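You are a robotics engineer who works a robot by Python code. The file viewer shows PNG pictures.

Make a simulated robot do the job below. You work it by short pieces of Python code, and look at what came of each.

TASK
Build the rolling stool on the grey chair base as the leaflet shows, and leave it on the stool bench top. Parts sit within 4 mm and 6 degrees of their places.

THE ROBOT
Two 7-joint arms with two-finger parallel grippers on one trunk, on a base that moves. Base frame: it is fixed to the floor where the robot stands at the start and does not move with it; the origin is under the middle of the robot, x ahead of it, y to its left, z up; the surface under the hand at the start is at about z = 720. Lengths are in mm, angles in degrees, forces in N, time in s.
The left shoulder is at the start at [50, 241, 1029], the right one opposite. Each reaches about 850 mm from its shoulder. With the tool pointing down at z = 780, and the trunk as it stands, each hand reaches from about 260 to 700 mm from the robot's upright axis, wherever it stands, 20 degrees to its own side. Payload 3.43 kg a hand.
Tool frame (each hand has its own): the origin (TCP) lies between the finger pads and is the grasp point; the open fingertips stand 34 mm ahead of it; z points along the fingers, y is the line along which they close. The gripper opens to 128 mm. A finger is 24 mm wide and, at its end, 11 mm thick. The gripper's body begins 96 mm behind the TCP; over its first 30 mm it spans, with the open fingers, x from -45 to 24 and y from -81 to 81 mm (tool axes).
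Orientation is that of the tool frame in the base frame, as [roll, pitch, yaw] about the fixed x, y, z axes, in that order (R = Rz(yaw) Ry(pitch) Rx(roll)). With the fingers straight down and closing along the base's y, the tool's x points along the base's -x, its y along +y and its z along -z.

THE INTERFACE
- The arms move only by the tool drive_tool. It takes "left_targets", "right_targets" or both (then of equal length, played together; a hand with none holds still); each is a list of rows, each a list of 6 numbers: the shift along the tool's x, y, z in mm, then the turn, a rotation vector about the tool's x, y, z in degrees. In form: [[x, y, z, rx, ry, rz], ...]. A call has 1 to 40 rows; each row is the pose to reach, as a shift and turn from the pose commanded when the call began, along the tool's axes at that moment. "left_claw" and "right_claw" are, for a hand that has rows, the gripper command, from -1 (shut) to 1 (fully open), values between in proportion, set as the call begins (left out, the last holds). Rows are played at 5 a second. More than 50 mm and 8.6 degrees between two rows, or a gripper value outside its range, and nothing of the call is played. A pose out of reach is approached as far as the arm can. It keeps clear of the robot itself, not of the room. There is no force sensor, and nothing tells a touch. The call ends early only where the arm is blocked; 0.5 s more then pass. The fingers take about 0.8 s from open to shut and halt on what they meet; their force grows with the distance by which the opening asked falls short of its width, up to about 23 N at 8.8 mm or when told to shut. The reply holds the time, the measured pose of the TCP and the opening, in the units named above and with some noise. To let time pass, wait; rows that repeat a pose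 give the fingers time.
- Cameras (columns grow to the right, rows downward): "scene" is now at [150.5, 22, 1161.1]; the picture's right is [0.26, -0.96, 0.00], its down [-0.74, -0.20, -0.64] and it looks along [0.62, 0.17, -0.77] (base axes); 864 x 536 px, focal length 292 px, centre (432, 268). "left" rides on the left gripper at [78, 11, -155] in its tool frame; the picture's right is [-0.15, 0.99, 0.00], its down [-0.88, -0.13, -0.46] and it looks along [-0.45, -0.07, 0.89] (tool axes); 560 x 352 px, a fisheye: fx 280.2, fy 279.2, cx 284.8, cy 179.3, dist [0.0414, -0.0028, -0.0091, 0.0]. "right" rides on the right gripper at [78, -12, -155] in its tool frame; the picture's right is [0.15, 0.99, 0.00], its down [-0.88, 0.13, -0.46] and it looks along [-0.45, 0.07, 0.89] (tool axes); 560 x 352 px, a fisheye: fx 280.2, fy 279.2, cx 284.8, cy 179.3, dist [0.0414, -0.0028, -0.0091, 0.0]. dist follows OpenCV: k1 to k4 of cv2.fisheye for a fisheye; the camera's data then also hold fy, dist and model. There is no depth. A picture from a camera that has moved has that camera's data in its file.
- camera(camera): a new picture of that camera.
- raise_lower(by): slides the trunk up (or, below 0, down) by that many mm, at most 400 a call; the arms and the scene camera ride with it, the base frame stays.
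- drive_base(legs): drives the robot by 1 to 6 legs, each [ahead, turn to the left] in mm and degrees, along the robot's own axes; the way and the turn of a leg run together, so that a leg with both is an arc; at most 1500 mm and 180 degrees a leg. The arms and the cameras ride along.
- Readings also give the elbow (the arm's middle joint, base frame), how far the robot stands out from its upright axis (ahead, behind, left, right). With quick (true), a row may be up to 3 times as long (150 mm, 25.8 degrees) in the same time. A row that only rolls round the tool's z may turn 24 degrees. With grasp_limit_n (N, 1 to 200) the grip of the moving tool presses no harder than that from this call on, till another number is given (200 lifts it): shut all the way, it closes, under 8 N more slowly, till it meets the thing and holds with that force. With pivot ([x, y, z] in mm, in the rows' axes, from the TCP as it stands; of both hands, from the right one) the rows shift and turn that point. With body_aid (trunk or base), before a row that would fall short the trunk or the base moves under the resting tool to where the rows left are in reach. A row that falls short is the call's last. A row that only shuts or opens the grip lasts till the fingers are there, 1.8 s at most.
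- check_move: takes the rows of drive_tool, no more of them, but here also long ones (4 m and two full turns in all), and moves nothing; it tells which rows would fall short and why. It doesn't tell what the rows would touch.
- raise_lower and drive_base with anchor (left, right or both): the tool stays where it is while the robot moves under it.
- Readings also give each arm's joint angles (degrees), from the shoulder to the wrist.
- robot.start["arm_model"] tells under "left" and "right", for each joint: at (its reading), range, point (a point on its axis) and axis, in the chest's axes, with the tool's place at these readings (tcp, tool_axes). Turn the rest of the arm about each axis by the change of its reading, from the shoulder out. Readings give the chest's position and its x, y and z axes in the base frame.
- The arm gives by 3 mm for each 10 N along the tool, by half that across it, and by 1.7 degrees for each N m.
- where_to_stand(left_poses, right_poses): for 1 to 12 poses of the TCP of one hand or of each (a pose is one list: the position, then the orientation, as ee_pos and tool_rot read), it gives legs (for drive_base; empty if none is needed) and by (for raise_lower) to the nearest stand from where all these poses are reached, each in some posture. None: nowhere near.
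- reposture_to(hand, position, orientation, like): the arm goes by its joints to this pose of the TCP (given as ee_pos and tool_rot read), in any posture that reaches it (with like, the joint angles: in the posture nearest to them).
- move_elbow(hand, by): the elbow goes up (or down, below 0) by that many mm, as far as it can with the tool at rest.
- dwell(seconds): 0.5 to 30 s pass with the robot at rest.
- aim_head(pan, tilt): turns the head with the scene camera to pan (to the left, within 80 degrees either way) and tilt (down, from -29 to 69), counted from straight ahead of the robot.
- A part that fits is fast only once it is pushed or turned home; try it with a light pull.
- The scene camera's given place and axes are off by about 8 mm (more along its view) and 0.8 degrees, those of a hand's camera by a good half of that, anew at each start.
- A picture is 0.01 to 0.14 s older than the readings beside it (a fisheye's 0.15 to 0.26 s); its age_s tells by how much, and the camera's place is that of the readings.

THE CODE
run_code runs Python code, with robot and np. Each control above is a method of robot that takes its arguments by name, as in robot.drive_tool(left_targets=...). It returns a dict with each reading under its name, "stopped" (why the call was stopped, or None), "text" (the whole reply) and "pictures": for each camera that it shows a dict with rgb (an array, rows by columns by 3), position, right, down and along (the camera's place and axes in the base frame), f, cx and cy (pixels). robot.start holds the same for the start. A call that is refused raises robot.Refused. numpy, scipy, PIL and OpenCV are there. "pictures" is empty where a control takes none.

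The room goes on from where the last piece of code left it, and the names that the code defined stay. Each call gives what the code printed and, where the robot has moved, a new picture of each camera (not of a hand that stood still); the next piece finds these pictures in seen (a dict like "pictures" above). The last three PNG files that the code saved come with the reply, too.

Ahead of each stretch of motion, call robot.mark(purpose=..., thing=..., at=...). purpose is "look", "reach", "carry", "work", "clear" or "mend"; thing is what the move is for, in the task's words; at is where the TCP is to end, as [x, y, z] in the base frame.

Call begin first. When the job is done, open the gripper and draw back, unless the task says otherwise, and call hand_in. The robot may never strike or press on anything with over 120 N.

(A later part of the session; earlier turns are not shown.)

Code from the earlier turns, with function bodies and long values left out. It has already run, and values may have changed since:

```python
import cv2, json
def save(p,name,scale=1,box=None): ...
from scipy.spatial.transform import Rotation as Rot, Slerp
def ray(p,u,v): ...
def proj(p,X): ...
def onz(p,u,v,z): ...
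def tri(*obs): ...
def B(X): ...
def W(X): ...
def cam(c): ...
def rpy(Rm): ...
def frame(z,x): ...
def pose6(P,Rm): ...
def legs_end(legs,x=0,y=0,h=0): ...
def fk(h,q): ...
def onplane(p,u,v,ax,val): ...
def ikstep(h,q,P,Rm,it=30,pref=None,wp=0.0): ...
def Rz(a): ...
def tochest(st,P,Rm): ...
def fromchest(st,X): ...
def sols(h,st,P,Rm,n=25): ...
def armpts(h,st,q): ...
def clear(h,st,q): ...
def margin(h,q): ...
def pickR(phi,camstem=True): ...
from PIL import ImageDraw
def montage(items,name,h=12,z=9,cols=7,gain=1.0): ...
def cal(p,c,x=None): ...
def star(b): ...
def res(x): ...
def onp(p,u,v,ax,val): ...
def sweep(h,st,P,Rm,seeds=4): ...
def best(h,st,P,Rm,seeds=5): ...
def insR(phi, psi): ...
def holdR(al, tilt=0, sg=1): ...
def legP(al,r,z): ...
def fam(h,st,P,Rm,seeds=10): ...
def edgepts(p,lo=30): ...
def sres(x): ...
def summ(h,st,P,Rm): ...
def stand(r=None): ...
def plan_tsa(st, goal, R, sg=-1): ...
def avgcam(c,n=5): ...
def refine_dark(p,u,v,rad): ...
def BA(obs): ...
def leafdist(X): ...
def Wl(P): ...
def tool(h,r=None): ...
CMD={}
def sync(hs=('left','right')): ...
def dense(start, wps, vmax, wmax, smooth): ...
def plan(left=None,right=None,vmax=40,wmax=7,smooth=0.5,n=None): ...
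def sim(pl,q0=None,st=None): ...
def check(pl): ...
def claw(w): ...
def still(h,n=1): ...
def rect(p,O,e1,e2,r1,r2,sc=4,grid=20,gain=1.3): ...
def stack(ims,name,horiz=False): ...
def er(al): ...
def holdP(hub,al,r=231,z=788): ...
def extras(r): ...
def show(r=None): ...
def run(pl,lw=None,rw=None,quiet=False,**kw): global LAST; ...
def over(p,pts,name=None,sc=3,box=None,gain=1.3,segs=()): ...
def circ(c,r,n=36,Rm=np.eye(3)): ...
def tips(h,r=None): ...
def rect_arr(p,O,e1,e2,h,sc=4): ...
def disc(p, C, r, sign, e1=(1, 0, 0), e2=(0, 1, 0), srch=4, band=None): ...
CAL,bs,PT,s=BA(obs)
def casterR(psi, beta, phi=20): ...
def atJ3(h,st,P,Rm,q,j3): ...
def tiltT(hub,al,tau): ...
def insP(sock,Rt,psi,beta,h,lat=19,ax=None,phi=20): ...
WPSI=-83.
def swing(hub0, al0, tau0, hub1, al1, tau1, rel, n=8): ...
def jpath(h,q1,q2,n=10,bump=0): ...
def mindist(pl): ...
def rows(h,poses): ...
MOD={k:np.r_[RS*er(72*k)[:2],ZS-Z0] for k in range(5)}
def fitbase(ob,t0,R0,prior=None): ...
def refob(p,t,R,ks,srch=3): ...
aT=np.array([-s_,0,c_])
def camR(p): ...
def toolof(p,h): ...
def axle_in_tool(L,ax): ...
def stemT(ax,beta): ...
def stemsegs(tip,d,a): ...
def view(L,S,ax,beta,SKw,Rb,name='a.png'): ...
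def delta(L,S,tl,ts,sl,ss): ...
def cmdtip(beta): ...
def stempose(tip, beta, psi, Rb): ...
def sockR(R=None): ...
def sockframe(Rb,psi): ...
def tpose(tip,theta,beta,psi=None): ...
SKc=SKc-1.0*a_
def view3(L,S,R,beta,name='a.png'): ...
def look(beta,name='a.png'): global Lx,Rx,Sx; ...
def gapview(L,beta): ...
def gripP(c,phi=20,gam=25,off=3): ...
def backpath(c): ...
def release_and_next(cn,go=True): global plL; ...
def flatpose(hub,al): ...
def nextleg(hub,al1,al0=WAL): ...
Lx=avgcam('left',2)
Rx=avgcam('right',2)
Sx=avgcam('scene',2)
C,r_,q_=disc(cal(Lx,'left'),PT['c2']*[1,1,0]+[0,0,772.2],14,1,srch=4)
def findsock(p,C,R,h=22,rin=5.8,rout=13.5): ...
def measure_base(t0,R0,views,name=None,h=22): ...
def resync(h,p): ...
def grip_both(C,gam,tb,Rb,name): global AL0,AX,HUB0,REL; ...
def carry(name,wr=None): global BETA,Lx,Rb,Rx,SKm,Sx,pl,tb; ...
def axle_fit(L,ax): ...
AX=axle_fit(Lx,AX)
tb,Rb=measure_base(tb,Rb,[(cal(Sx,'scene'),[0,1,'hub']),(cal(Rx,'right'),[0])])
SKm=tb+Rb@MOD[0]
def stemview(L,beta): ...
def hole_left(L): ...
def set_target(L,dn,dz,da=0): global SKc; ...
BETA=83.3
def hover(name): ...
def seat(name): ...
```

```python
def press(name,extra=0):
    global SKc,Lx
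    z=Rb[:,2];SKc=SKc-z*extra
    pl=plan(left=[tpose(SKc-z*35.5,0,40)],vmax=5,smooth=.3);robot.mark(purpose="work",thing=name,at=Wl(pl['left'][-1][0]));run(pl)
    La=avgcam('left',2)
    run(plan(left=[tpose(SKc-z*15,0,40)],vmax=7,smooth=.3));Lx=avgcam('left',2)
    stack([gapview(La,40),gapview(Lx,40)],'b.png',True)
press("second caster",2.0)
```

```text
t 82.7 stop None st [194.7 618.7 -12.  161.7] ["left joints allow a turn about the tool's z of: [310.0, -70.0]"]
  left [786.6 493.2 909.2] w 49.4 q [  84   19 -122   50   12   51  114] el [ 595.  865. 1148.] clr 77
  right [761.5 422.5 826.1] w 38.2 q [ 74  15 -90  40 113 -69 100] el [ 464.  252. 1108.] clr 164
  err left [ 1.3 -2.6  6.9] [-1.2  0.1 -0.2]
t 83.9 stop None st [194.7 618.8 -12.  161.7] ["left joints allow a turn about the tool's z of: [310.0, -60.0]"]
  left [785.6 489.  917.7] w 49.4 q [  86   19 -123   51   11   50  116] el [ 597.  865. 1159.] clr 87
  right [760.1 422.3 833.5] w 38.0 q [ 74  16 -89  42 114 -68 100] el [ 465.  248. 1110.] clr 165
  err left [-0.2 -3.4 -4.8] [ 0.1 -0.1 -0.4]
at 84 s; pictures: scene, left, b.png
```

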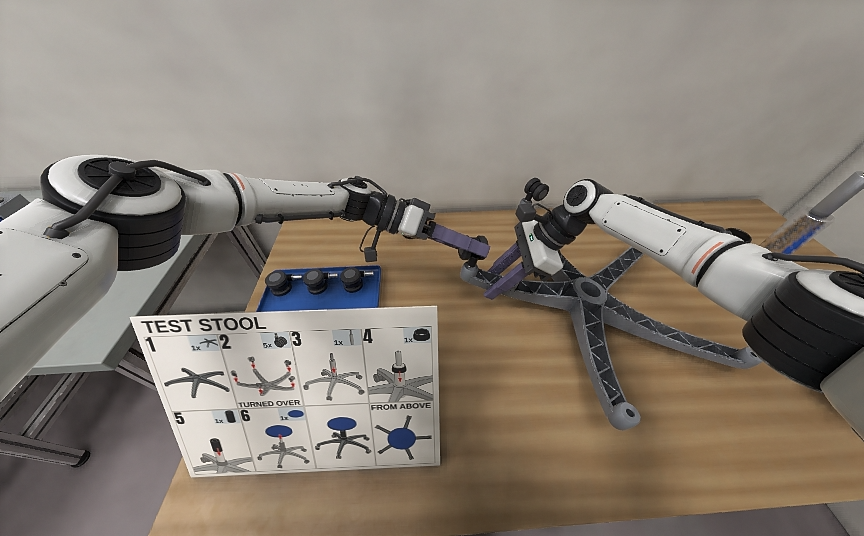

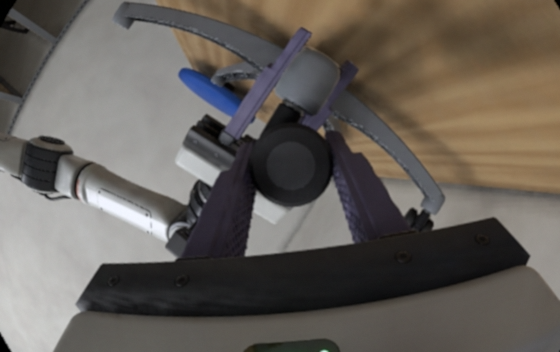

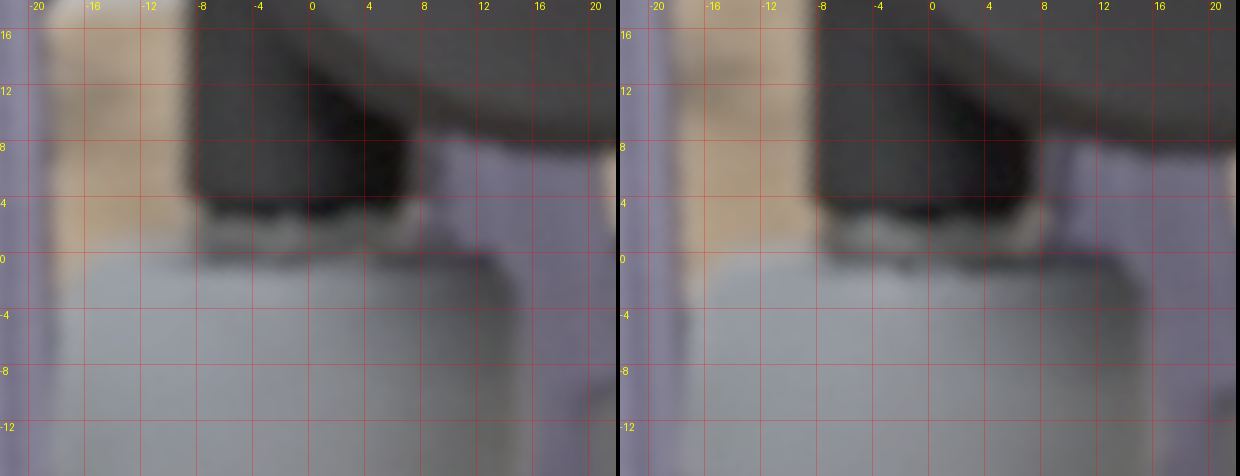

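```python
release_and_next('c3')
robot.mark(purpose="reach",thing="third caster",at=Wl(gripP(PT['c3'])[0]))
run({'left':plL[10:16],'right':still('right',6)},rw=70)
```

```text
sim left 31 rows; clr 87 margin 23 err 0.2 q [  89.9   42.4 -120.4   65.6  -61.5   46.5  -41.8]
 check: every row is in reach
t 87.3 stop None st [194.7 618.7 -12.  162.3] ["left joints allow a turn about the tool's z of: [270.0, -110.0]", "right joints allow a turn about the tool's z of: [70.0, -280.0]"]
  left [780.9 610.7 915.7] w 66.4 q [  93   34 -124   65  -10   51   76] el [ 586.  944. 1194.] clr 93
  right [765.9 437.7 789. ] w 38.1 q [ 74   8 -95  37 105 -65 106] el [ 476.  288. 1101.] clr 152
  err left [-0.8  0.9 -2.6] [-0.   0.  -0.3]
  err right [1.7 2.  1. ] [-0.2 -1.   0.7]
t 88.8 stop None st [194.7 618.7 -12.  161.8] ["left joints allow a turn about the tool's z of: [230.0, -140.0]", "right joints allow a turn about the tool's z of: [70.0, -280.0]"]
  left [792.8 666.9 901.5] w 66.4 q [  96   39 -124   68  -26   51   39] el [ 578.  966. 1207.] clr 118
  right [763.6 438.  788.1] w 69.6 q [ 73   7 -95  36 106 -66 106] el [ 480.  289. 1102.] clr 152
  err left [ 0.1 -1.5 -2.3] [-0.1  0.   0.1]
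  err right [-0.6  2.2  0.1] [-0.1  0.   0.3]
at 89 s; pictures: scene, right, left
```

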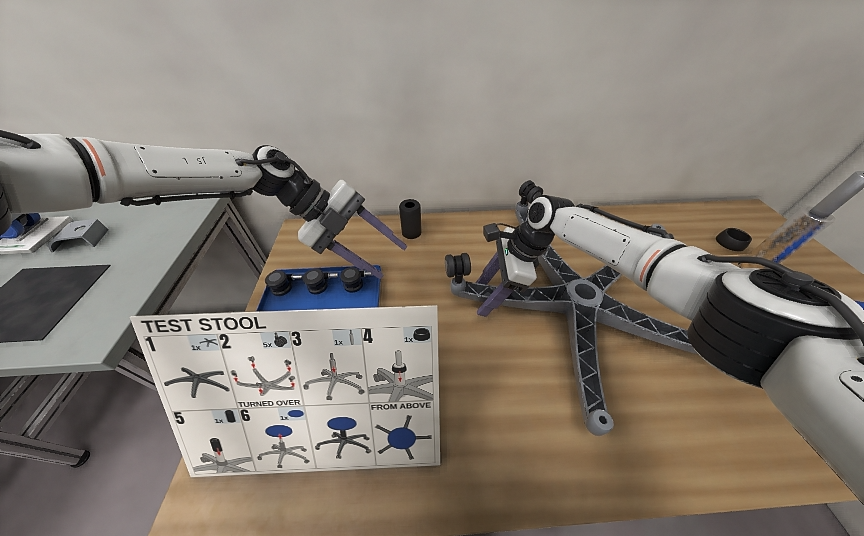

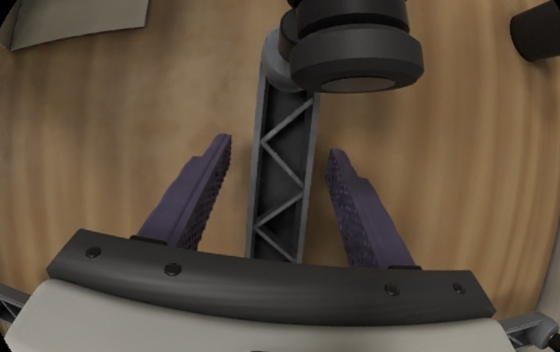

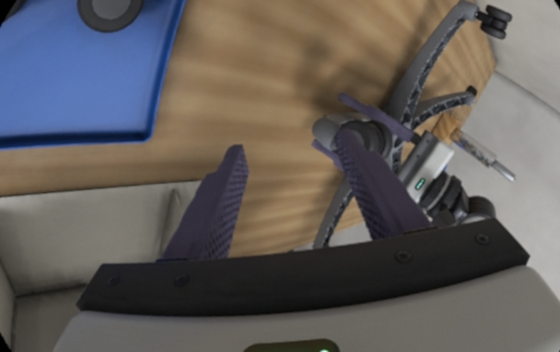

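```python
def to_next(cn,restL,name,wait=0):
    global Lx,Rx,Sx,C,tb,Rb
    hub=tb[:2].copy();al1=(np.degrees(np.arctan2(Rb[1,0],Rb[0,0]))+71)%360;n=len(restL)
    pr=still('right',wait)+plan(right=nextleg(hub,al1),n=n-wait)['right']
    pl={'left':restL,'right':pr};sim(pl)
    robot.mark(purpose="reach",thing=name,at=Wl(gripP(PT[cn])[0]));run(pl,rw=70 if wait else None)
    Lx=avgcam('left',2);Rx=avgcam('right',2);Sx=avgcam('scene',2)
    C,r_,q_=disc(cal(Lx,'left'),PT[cn]*[1,1,0]+[0,0,772.2],14,1,srch=4);print(C,PT[cn],r_,q_)
    return hub,al1
hub,al1=to_next('c3',plL[16:],"third caster and the next leg")
tb,Rb=measure_base(*flatpose(hub,al1),[(cal(Sx,'scene'),[0,1]),(cal(Rx,'right'),[0,1])],'a.png')
```

```text
sim left 15 rows; clr 99 margin 23 err 0.1 q [  90.8   41.9 -122.3   65.6  -59.9   45.7  -42.4]
 sim right 15 rows; clr 145 margin 26 err 0.1 q [ 82.   45.  -98.2  85.5 100.4 -89.1  47.5]
t 92.3 stop None st [194.7 618.8 -12.  162.1] ["left joints allow a turn about the tool's z of: [130.0, -220.0]", "right joints allow a turn about the tool's z of: [120.0, -220.0]"]
  left [841.1 787.7 822.7] w 66.4 q [  90   42 -122   65  -60   46  -43] el [ 568.  982. 1183.] clr 98
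  right [563.  276.9 858.1] w 69.6 q [  83   44 -100   84  102  -89   47] el [ 377.  125. 1156.] clr 210
  err left [-1.1  0.6 -1.1] [-0.   0.1 -0.3]
  err right [ 0.3  0.2 -0.4] [0.2 0.2 0.2]
[848.9 765.1 772.2] [852.6 764.7 772. ] 13.965093777019511 0.0987336478077232
base [753.4 208.1 720. ] [159.1  -0.2  -0.3] n 4 res [0.12, 0.47, 0.07, 0.22]
at 92 s; pictures: scene, right, left, a.png
```

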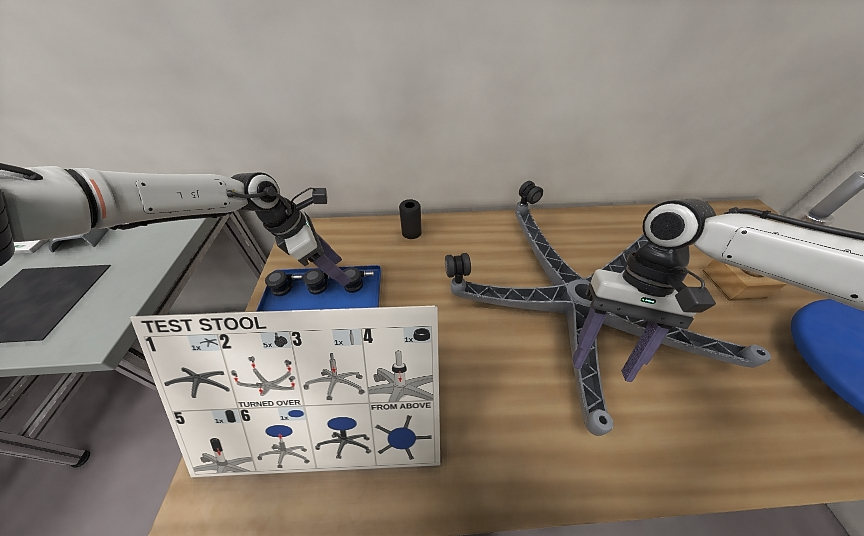

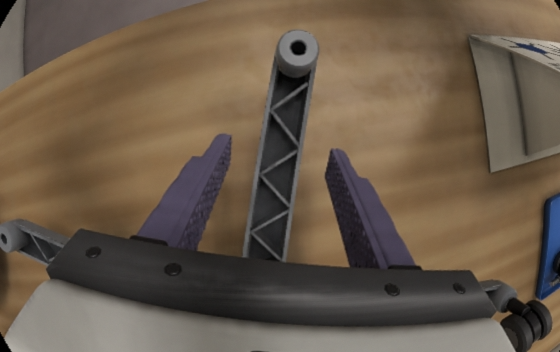

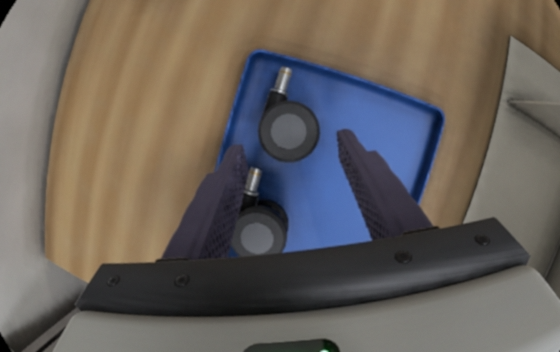

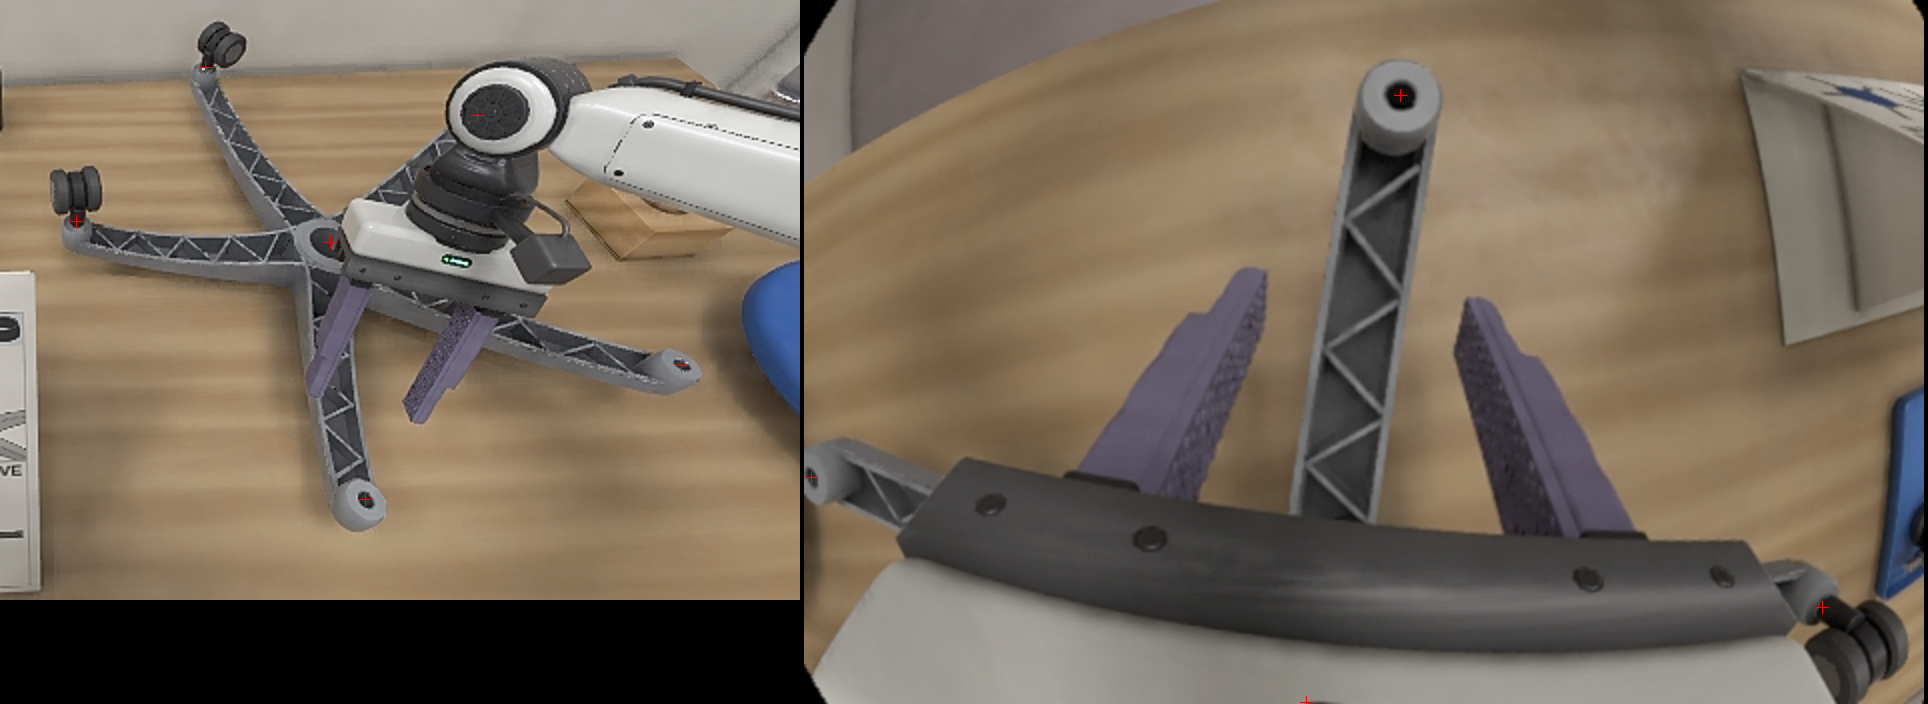

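```python
print(toolof(Lx,'left')[0],tool('left')[0],disc(cal(Lx,'left'),PT['c4']*[1,1,0]+[-3,0,772.2],14,1,srch=4))
def resync(h,p):
    a=tool(h);b=toolof(p,h);P=b[0].copy();P[2]=(a[0][2]+b[0][2]+CMD[h][0][2])/3
    CMD[h]=(P,Rot.from_matrix(np.array([a[1],b[1],CMD[h][1]])).mean().as_matrix())
ZC=748.5
grip_both(C,25,tb,Rb,"third caster and the next leg")
```

```text
[838.4 788.2 822.7] [841.1 787.7 822.7] (array([849.1, 857.8, 772.2]), np.float64(13.92423920100017), 0.10327428185291687)
t 95.2 stop None st [194.7 618.7 -12.  162. ] ["left joints allow a turn about the tool's z of: [130.0, -230.0]", "right joints allow a turn about the tool's z of: [120.0, -220.0]"]
  left [850.3 765.6 762.6] w 49.4 q [  81   34 -119   53  -57   44  -48] el [ 580.  946. 1137.] clr 61
  right [535.  289.6 788. ] w 37.8 q [  75   45 -101   87   96  -80   50] el [ 371.  127. 1125.] clr 197
  err left [ 2.4 -1.8 -0.9] [-0.   0.   0.1]
  err right [-1.8 -0.9 -1.8] [-0.3 -0.1  0.2]
axle [-2.8  0.  15. ] -> [-4.4  0.5 14.4] 13.955473048660524 0.005803003973753107
at 95 s; pictures: scene, right, left, a.png
```

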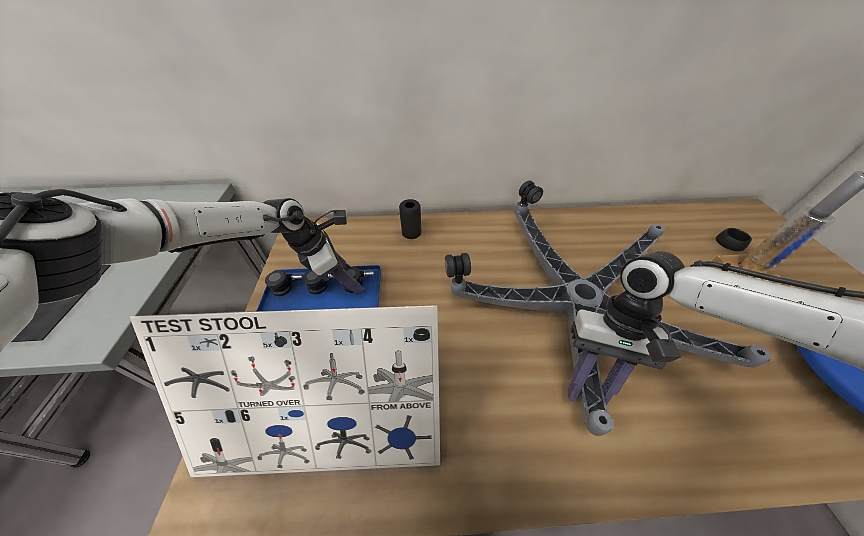

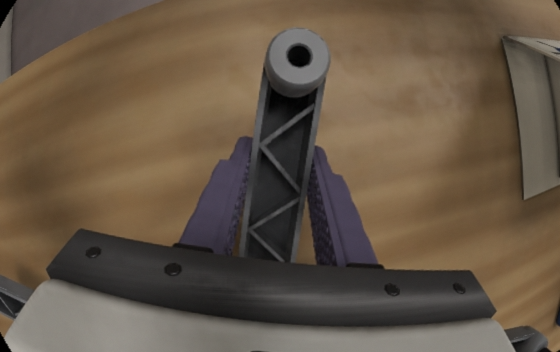

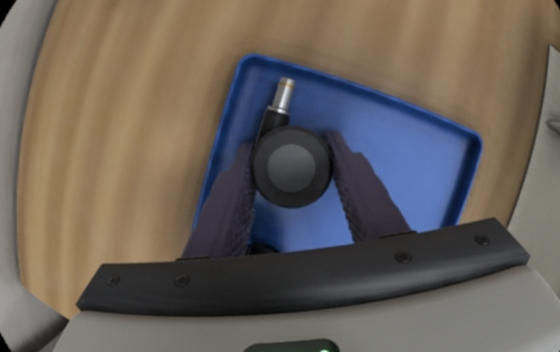

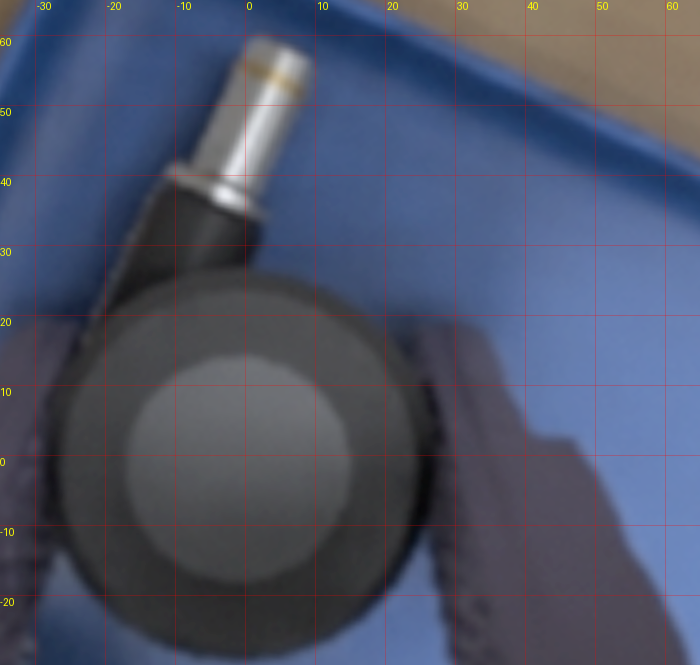

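```python
WH=np.array([728.,206.]);WAL=82.
def beta_fit(L,b0):
    # angle of the stem in the grip, from the brass ring's colour
    P,Rm=toolof(L,'left');c=cal(L,'left');b=b0
    for i in range(2):
        tip,d,n=stemT(AX,b);im,aa,bb=rect_arr(c,P+Rm@(tip-4.5*d),Rm@n,-Rm@d,12,4);y=im[...,0]+im[...,1]*.3-1.3*im[...,2]
        k=np.zeros((17,41),np.float32);k[6:11,:]=1/5;k[0:2]=-1/4;k[15:]=-1/4;sc=cv2.filter2D(y,-1,k/41);sc[(np.abs(aa)>6)|(np.abs(bb)>3)]=-99
        j=np.unravel_index(sc.argmax(),sc.shape);b+=np.degrees(aa[j]/50.5)
    return b,bb[j]
def after_carry(ks):
    global AX,tb,Rb,SKm,BETA
    AX=axle_fit(Lx,AX);t0,R0=tb+[17,0,0],Rz(4.5)@Rb
    tb,Rb=measure_base(t0,R0,[(cal(Sx,'scene'),ks),(cal(Rx,'right'),[0])],'c.png');SKm=tb+Rb@MOD[0]
    b=beta_fit(Lx,BETA+1.5);print('AX',AX,'beta',BETA,b,'hole',hole_left(Lx));BETA=b[0];stemview(Lx,BETA).save('b.png');view(Lx,Sx,AX,BETA,SKm,Rb)
carry("third caster");after_carry([0,1,'hub'])
```

```text
sim left 31 rows; clr 67 margin 21 err 0.0 q [  91.9   26.7 -125.7   64.9   16.2   50.9  128. ]
 sim right 31 rows; clr 99 margin 35 err 0.3 q [ 73.8  19.  -88.4  48.  110.4 -66.1 106.3]
every row is in reach beta 78.4418256167011
t 101.8 stop None st [194.7 618.7 -12.  159.4] ["left joints allow a turn about the tool's z of: [330.0, -50.0]", "right joints allow a turn about the tool's z of: [70.0, -280.0]"]
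  left [760.9 515.2 959.6] w 49.4 q [  91   26 -125   63   15   52  129] el [ 595.  903. 1183.] clr 79
  right [758.3 419.8 834. ] w 38.5 q [ 74  18 -88  46 111 -67 104] el [ 458.  235. 1106.] clr 163
  err left [ 2.7 -2.7 -2.3] [0.1 0.  0.3]
  err right [0.2 0.  0.2] [ 0.4 -0.3  1.5]
base [750.7 203.8 722.4] [ 88.4 -10.1   1.7] n 4 res [0.52, 0.12, 0.07, 0.13]
AX [-3.8  0.6 13.6] beta 78.4418256167011 (np.float64(79.374540671027), np.float64(0.25)) hole (np.float64(1.75), np.float64(2.75), np.float32(34.610504))
box (np.int64(318), np.int64(61), np.int64(402), np.int64(145)) tip px [361.  111.6] sock px [358.4  95.3]
box (np.int64(443), np.int64(241), np.int64(485), np.int64(283)) tip px [456.2 258.2] sock px [472.5 266.5]
tip [765.8 514.1 898.4] sock [761.2 479.5 876.3] delta in leg frame [-38.1   3.2 -15.7] stem dir [  2.9 -21.7]
at 102 s; pictures: scene, right, left, c.png, b.png, a.png
```

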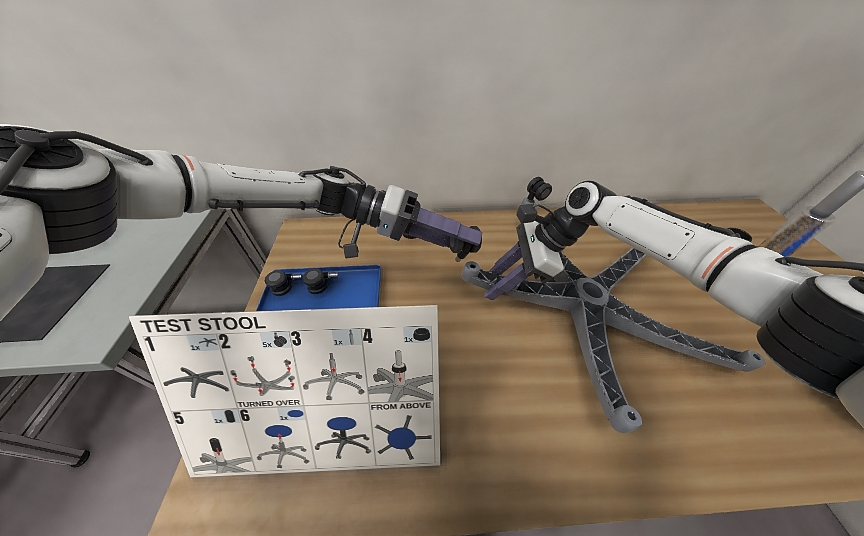

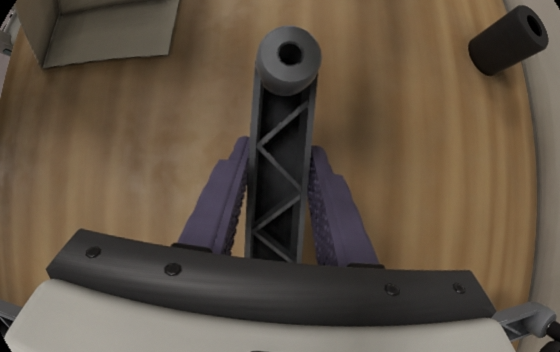

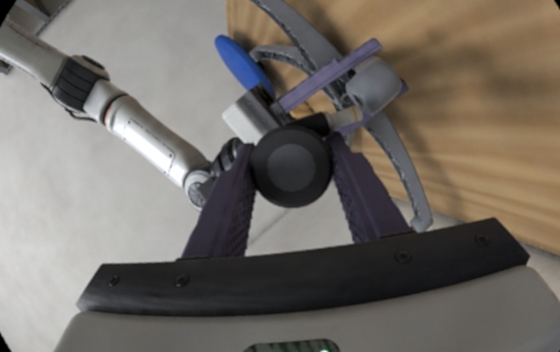

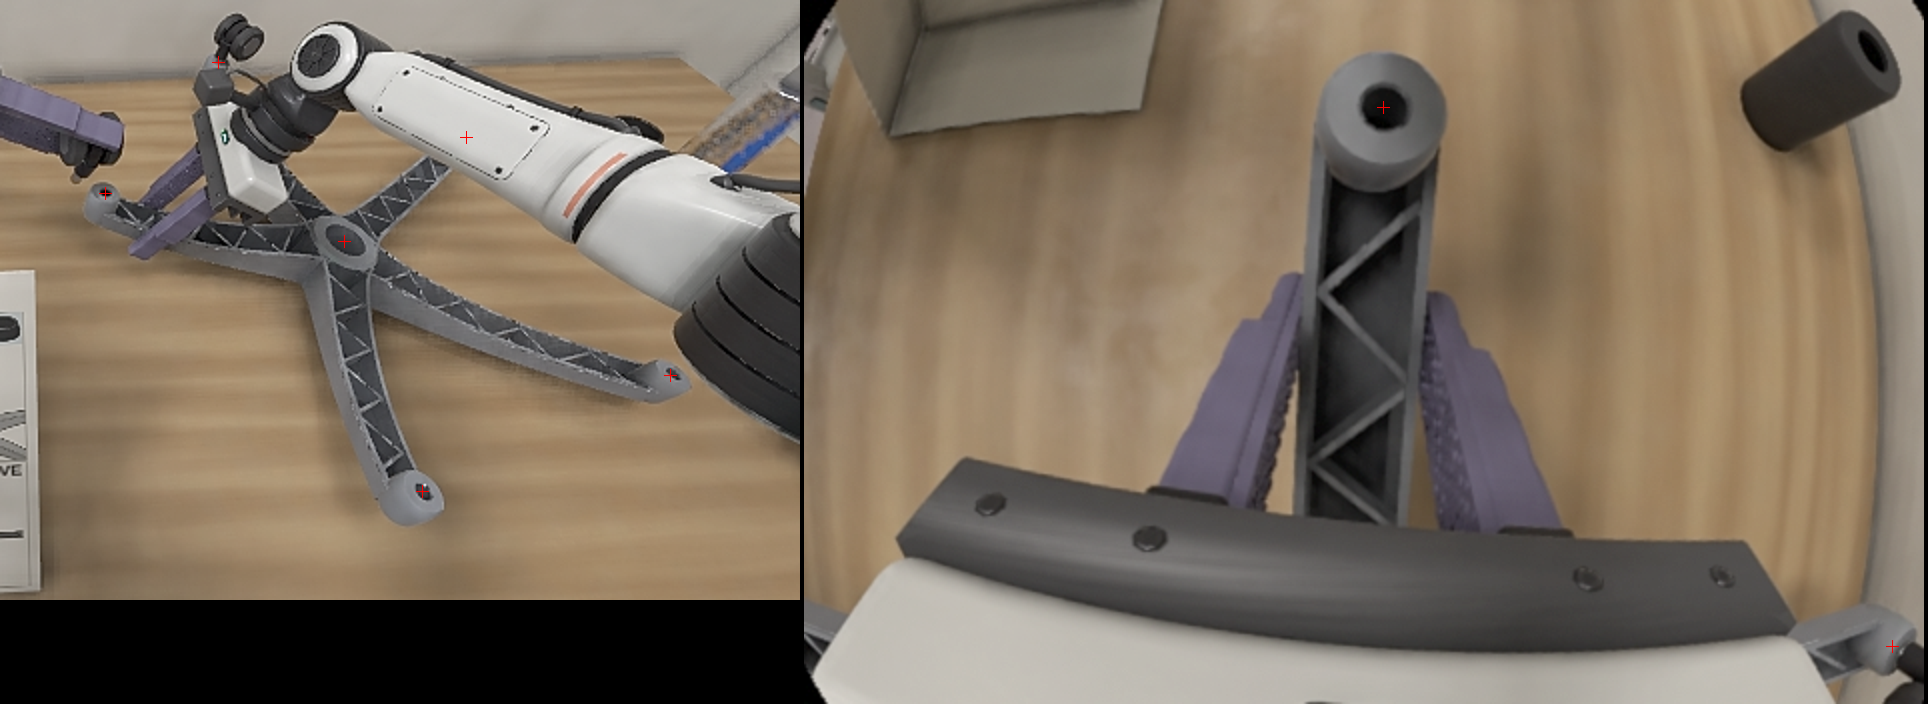

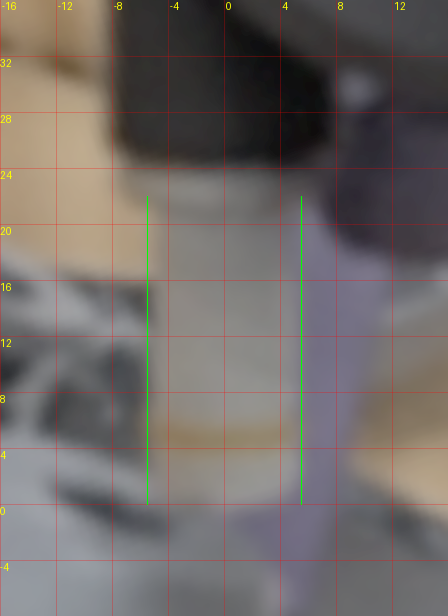

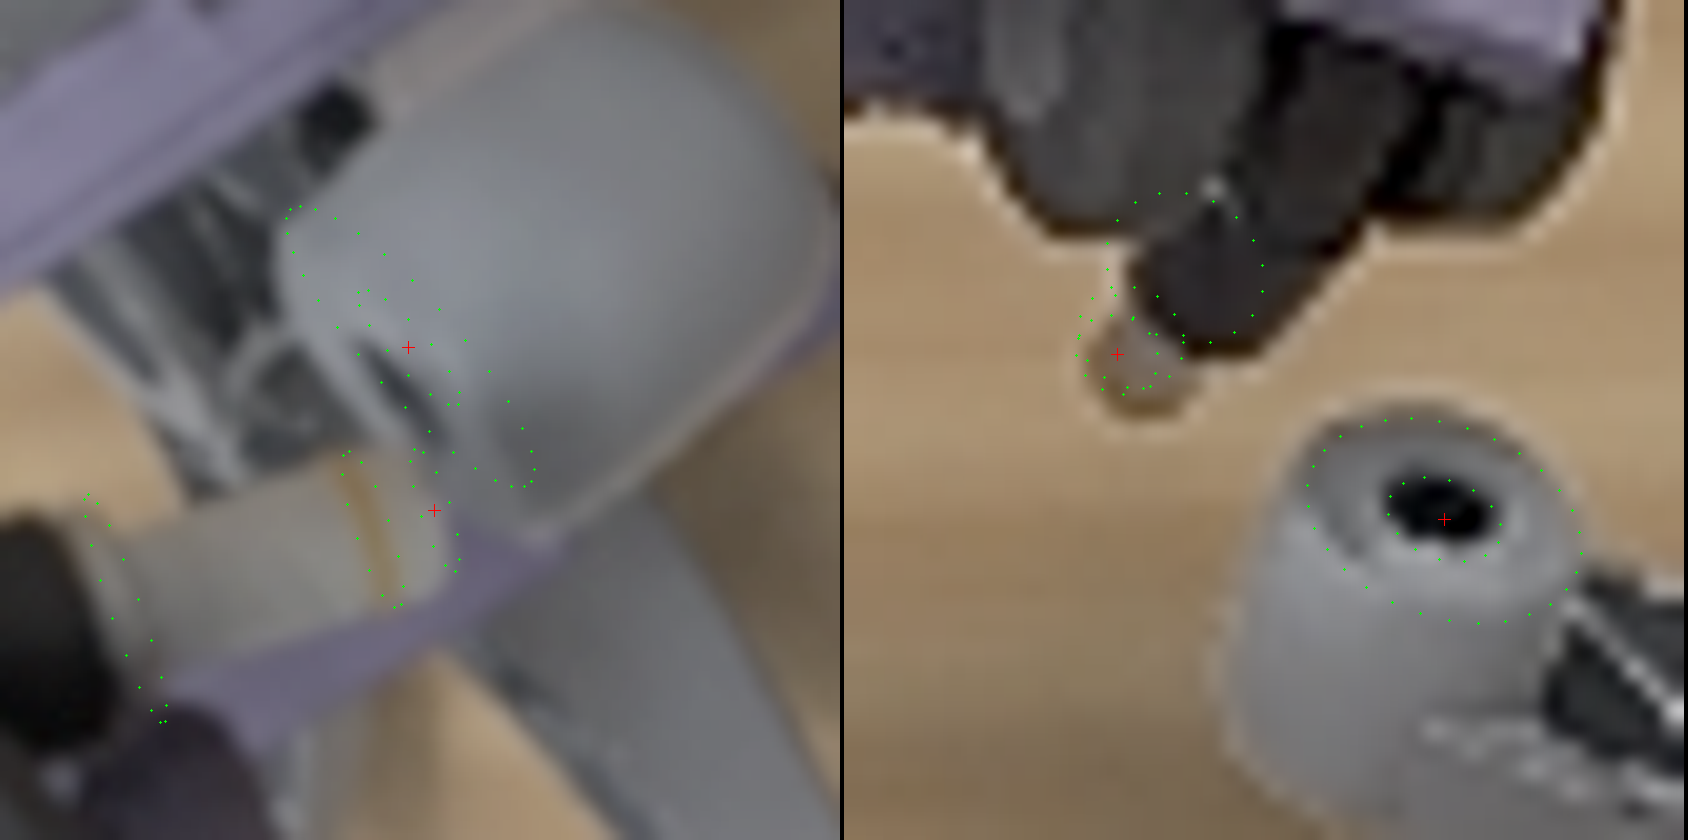

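```python
D=delta(Lx,Sx,(361.0,111.6),(457.3,258.8),(357.3,99.0),(472.3,266.0))
SKc=cmdtip(BETA)+D
hover("third caster")
```

```text
tip [766.2 511.7 897.3] 0.38 sock [762.6 479.7 879. ] 0.88 delta leg [-34.7   2.4 -12.5]
t 103.1 stop None st [194.7 618.7 -12.  159.8] ["left joints allow a turn about the tool's z of: [330.0, -50.0]"]
  left [763.8 482.9 945.9] w 49.4 q [  89   19 -126   55   19   54  132] el [ 600.  865. 1170.] clr 80
  right [758.3 419.7 834.1] w 38.5 q [ 74  18 -88  46 111 -67 104] el [ 458.  235. 1106.] clr 164
  err left [ 4.5 -2.3 -1.8] [ 0.2 -0.1  0.2]
box (320, 64, 404, 148) tip px [361.  111.6] sock px [366.7 103. ]
box (456, 248, 490, 282) tip px [472.  263.3] sock px [472.5 266.6]
box (242, 3, 338, 99) tip px [295.4  43.7] sock px [289.5  53.7]
model tip-sock: along axle -2.6 inner 2.2 up 7.5
(np.float64(1.25), np.float64(2.25), np.float32(28.05708))
at 103 s; pictures: scene, left, a.png
```

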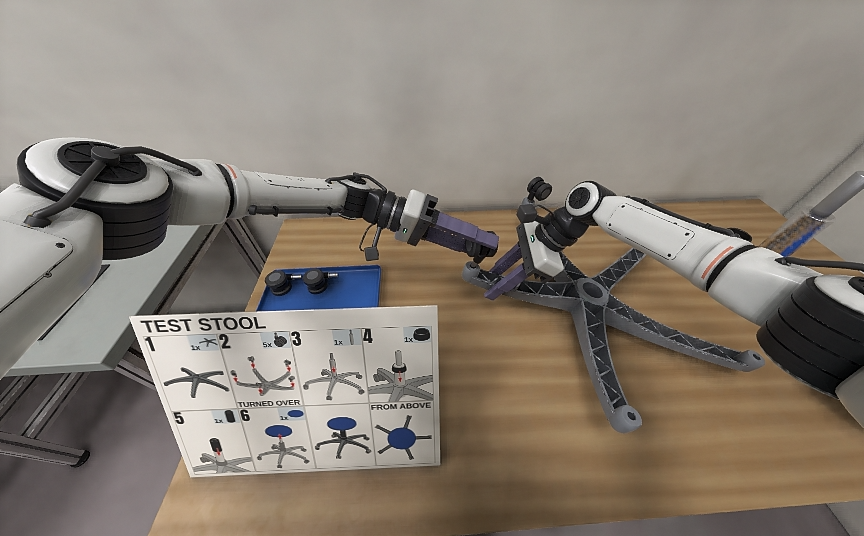

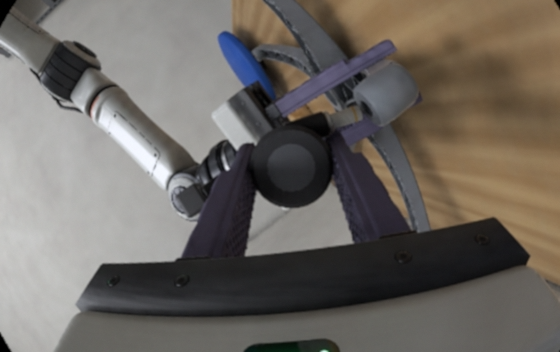

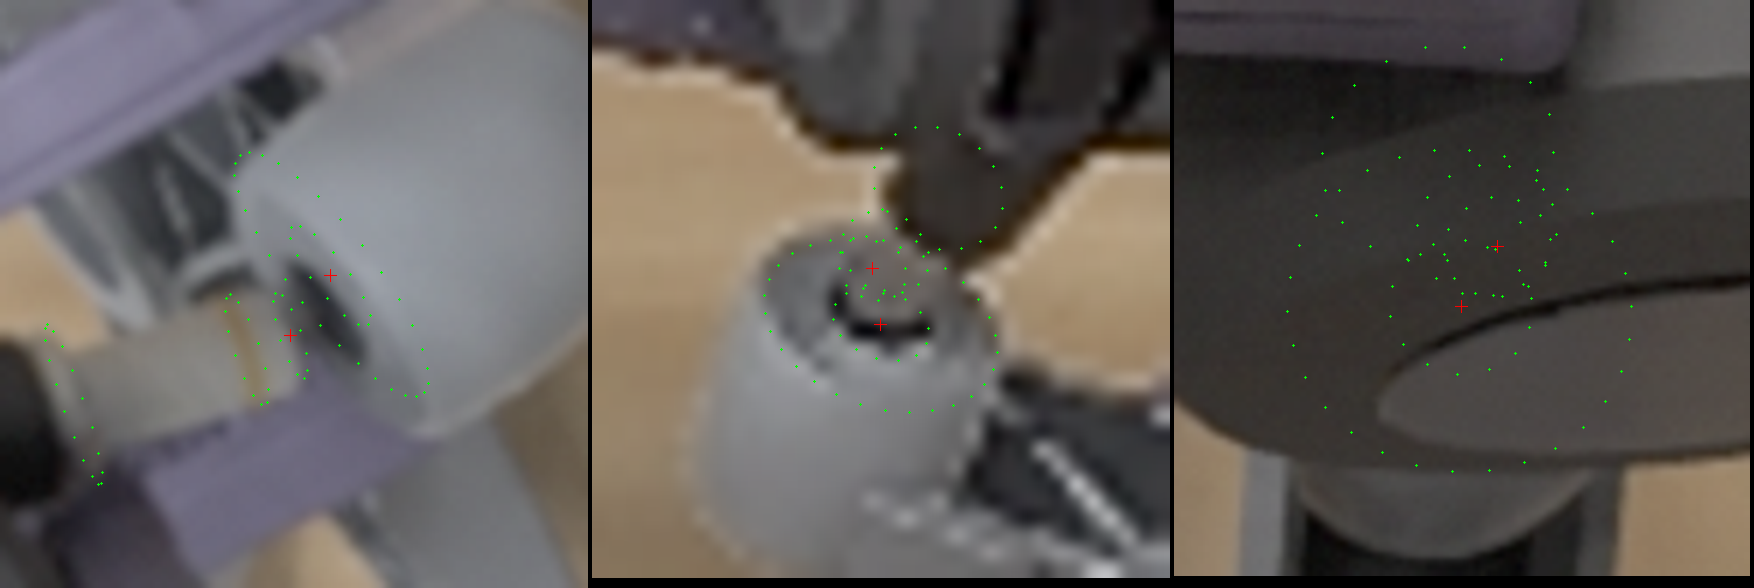

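```python
z,a_,n_=sockframe(Rb,WPSI)
SKc=cmdtip(BETA)-z*5.2-n_*0.4-a_*0.9
seat("third caster")
```

```text
t 105.6 stop None st [194.7 618.7 -12.  159.8] ["left joints allow a turn about the tool's z of: [320.0, -60.0]"]
  left [780.6 491.3 922.7] w 49.4 q [  88   20 -125   56   12   47  116] el [ 600.  868. 1170.] clr 93
  right [758.  420.  833.6] w 38.5 q [ 74  18 -88  46 111 -67 104] el [ 458.  235. 1106.] clr 164
  err left [ 4.  -1.2 -1.3] [0.2 0.1 0.4]
box (254, 58, 338, 142) tip px [311.3  79.5] sock px [298.9  94.8]
box (456, 248, 490, 282) tip px [469.  270.2] sock px [472.5 266.6]
box (243, 5, 339, 101) tip px [289.9  55.5] sock px [290.1  55.1]
model tip-sock: along axle -3.7 inner 1.8 up -12.7
at 106 s; pictures: scene, left, a.png
```

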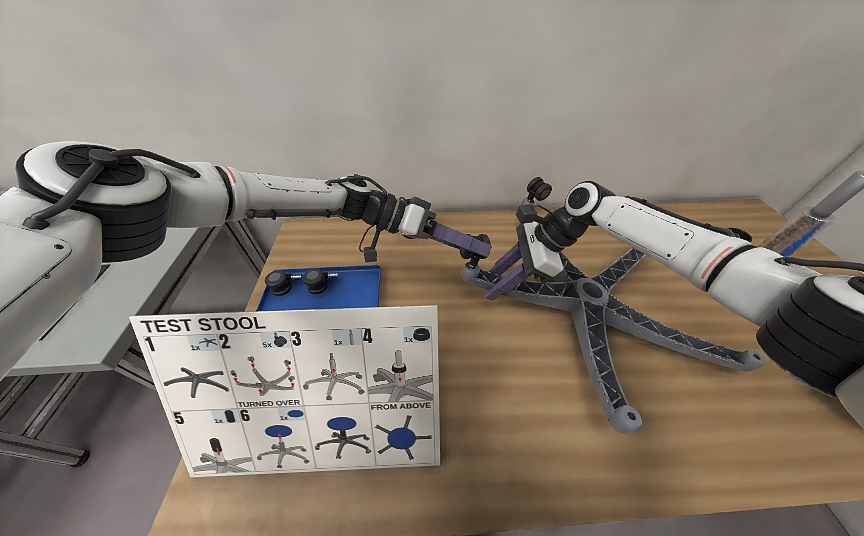

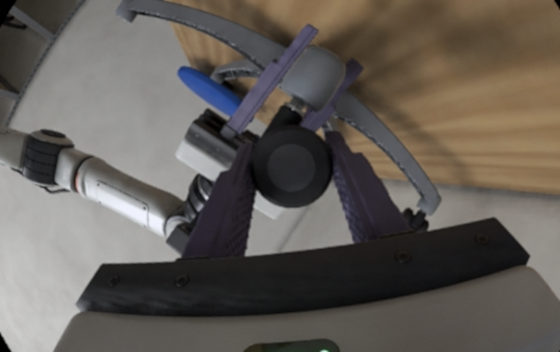

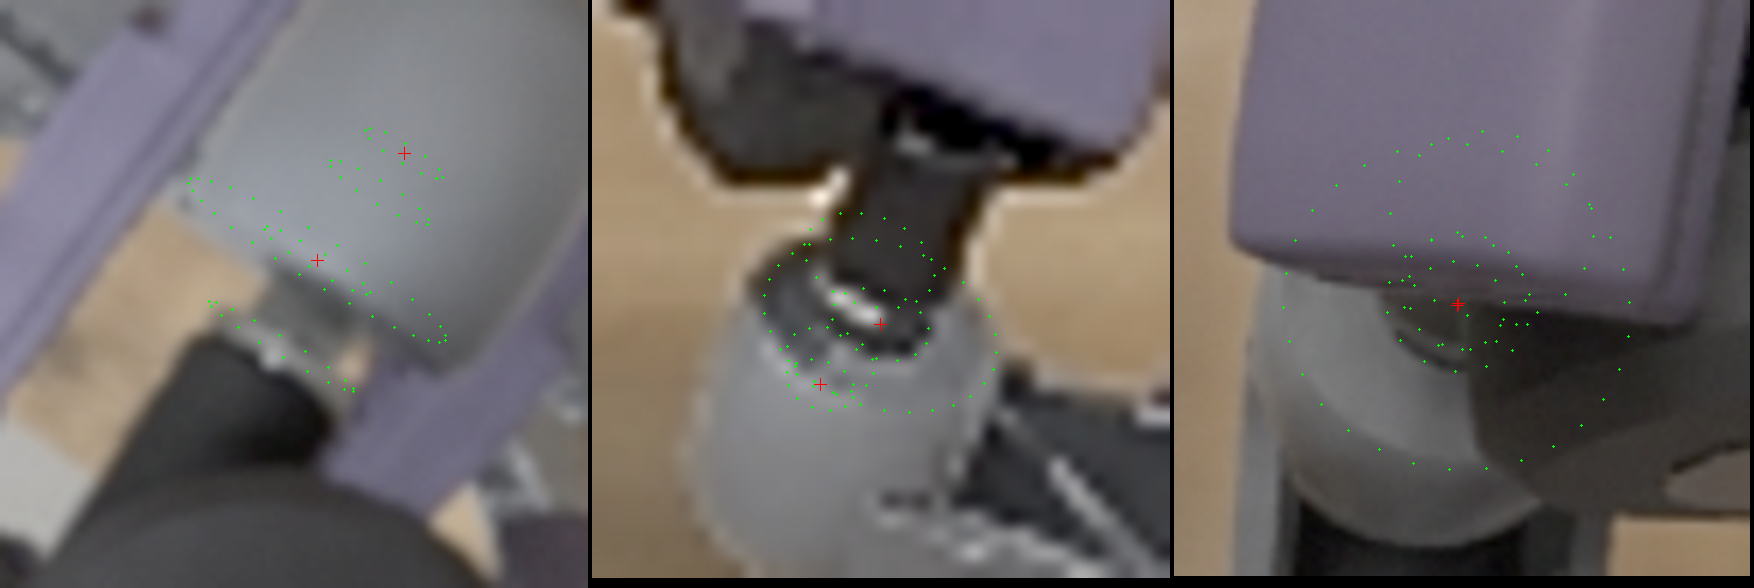

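```python
press("third caster",2.0)
```

```text
t 107.2 stop None st [194.7 618.7 -12.  159.8] ["left joints allow a turn about the tool's z of: [310.0, -70.0]"]
  left [780.2 492.9 908.5] w 49.4 q [  85   20 -124   53   12   49  114] el [ 597.  868. 1152.] clr 79
  right [755.7 421.7 826.3] w 38.5 q [ 74  17 -89  45 111 -67 104] el [ 458.  241. 1106.] clr 161
  err left [ 4.1 -3.4  5.7] [-1.   0.2 -0.1]
t 108.5 stop None st [194.7 618.8 -12.  159.8] ["left joints allow a turn about the tool's z of: [320.0, -60.0]"]
  left [780.7 489.  919.5] w 49.4 q [  87   19 -125   54   12   49  116] el [ 601.  868. 1162.] clr 90
  right [757.5 420.4 834.1] w 38.6 q [ 74  18 -88  47 111 -67 105] el [ 460.  237. 1107.] clr 163
  err left [ 4.1 -3.7 -3.5] [ 0.3 -0.1 -0.4]
at 109 s; pictures: scene, left, b.png
```

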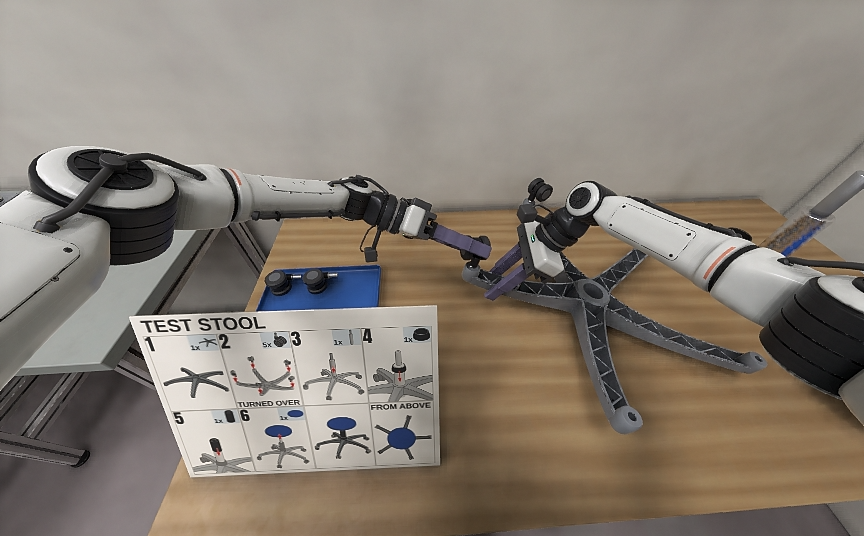

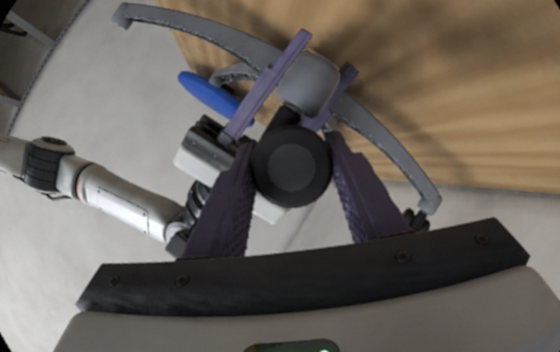

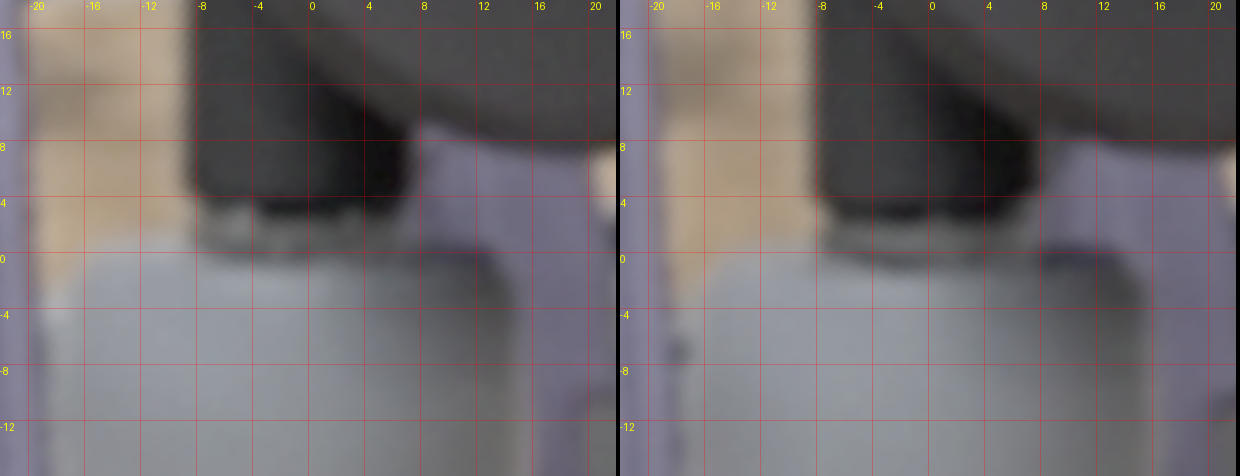

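```python
release_and_next('c4')
hub,al1=to_next('c4',plL[10:],"fourth caster and the next leg",wait=3)
tb,Rb=measure_base(*flatpose(hub-[3,0],al1),[(cal(Sx,'scene'),[0,1]),(cal(Rx,'right'),[0,1])],'a.png')
```

```text
sim left 32 rows; clr 88 margin 21 err 0.0 q [  88.5   51.1 -118.2   61.7  -57.7   51.   -55.3]
 check: every row is in reach
t 112.0 stop None st [194.7 618.7 -12.  161. ] ["left joints allow a turn about the tool's z of: [270.0, -110.0]", "right joints allow a turn about the tool's z of: [60.0, -280.0]"]
  left [791.7 621.4 922.6] w 66.3 q [  94   36 -124   65   -7   51   75] el [ 582.  954. 1197.] clr 101
  right [762.6 437.2 787.7] w 38.3 q [ 73  10 -94  41 103 -64 111] el [ 473.  277. 1101.] clr 147
  err left [ 4.8 -2.7 -2. ] [ 0.1  0.1 -0.2]
  err right [ 2.3  1.5 -0.3] [-0.4 -1.   0.5]
 sim left 22 rows; clr 90 margin 22 err 0.0 q [  88.8   50.9 -119.2   61.6  -56.9   50.6  -55.7]
 sim right 22 rows; clr 144 margin 25 err 0.2 q [ 81.2  46.1 -96.9  87.   99.7 -89.5  48.5]
t 116.9 stop None st [194.7 618.7 -12.  159.2] ["left joints allow a turn about the tool's z of: [120.0, -240.0]", "right joints allow a turn about the tool's z of: [120.0, -220.0]"]
  left [844.  878.8 825.9] w 66.3 q [  89   50 -118   60  -56   52  -56] el [ 546. 1018. 1174.] clr 91
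  right [557.1 276.3 855.7] w 70.3 q [ 82  46 -98  87 100 -89  48] el [ 372.  117. 1154.] clr 210
  err left [ 2.  -1.1  1.3] [0.1 0.  0.2]
  err right [-0.3 -0.  -2.8] [-0.2 -0.1  0.2]
[851.9 858.1 772.2] [852.4 857.6 772.4] 13.89382890564283 0.09272438190783117
base [747.4 205.8 719. ] [158.9  -0.2  -0.2] n 4 res [0.36, 0.43, 0.21, 0.28]
at 117 s; pictures: scene, right, left, a.png
```

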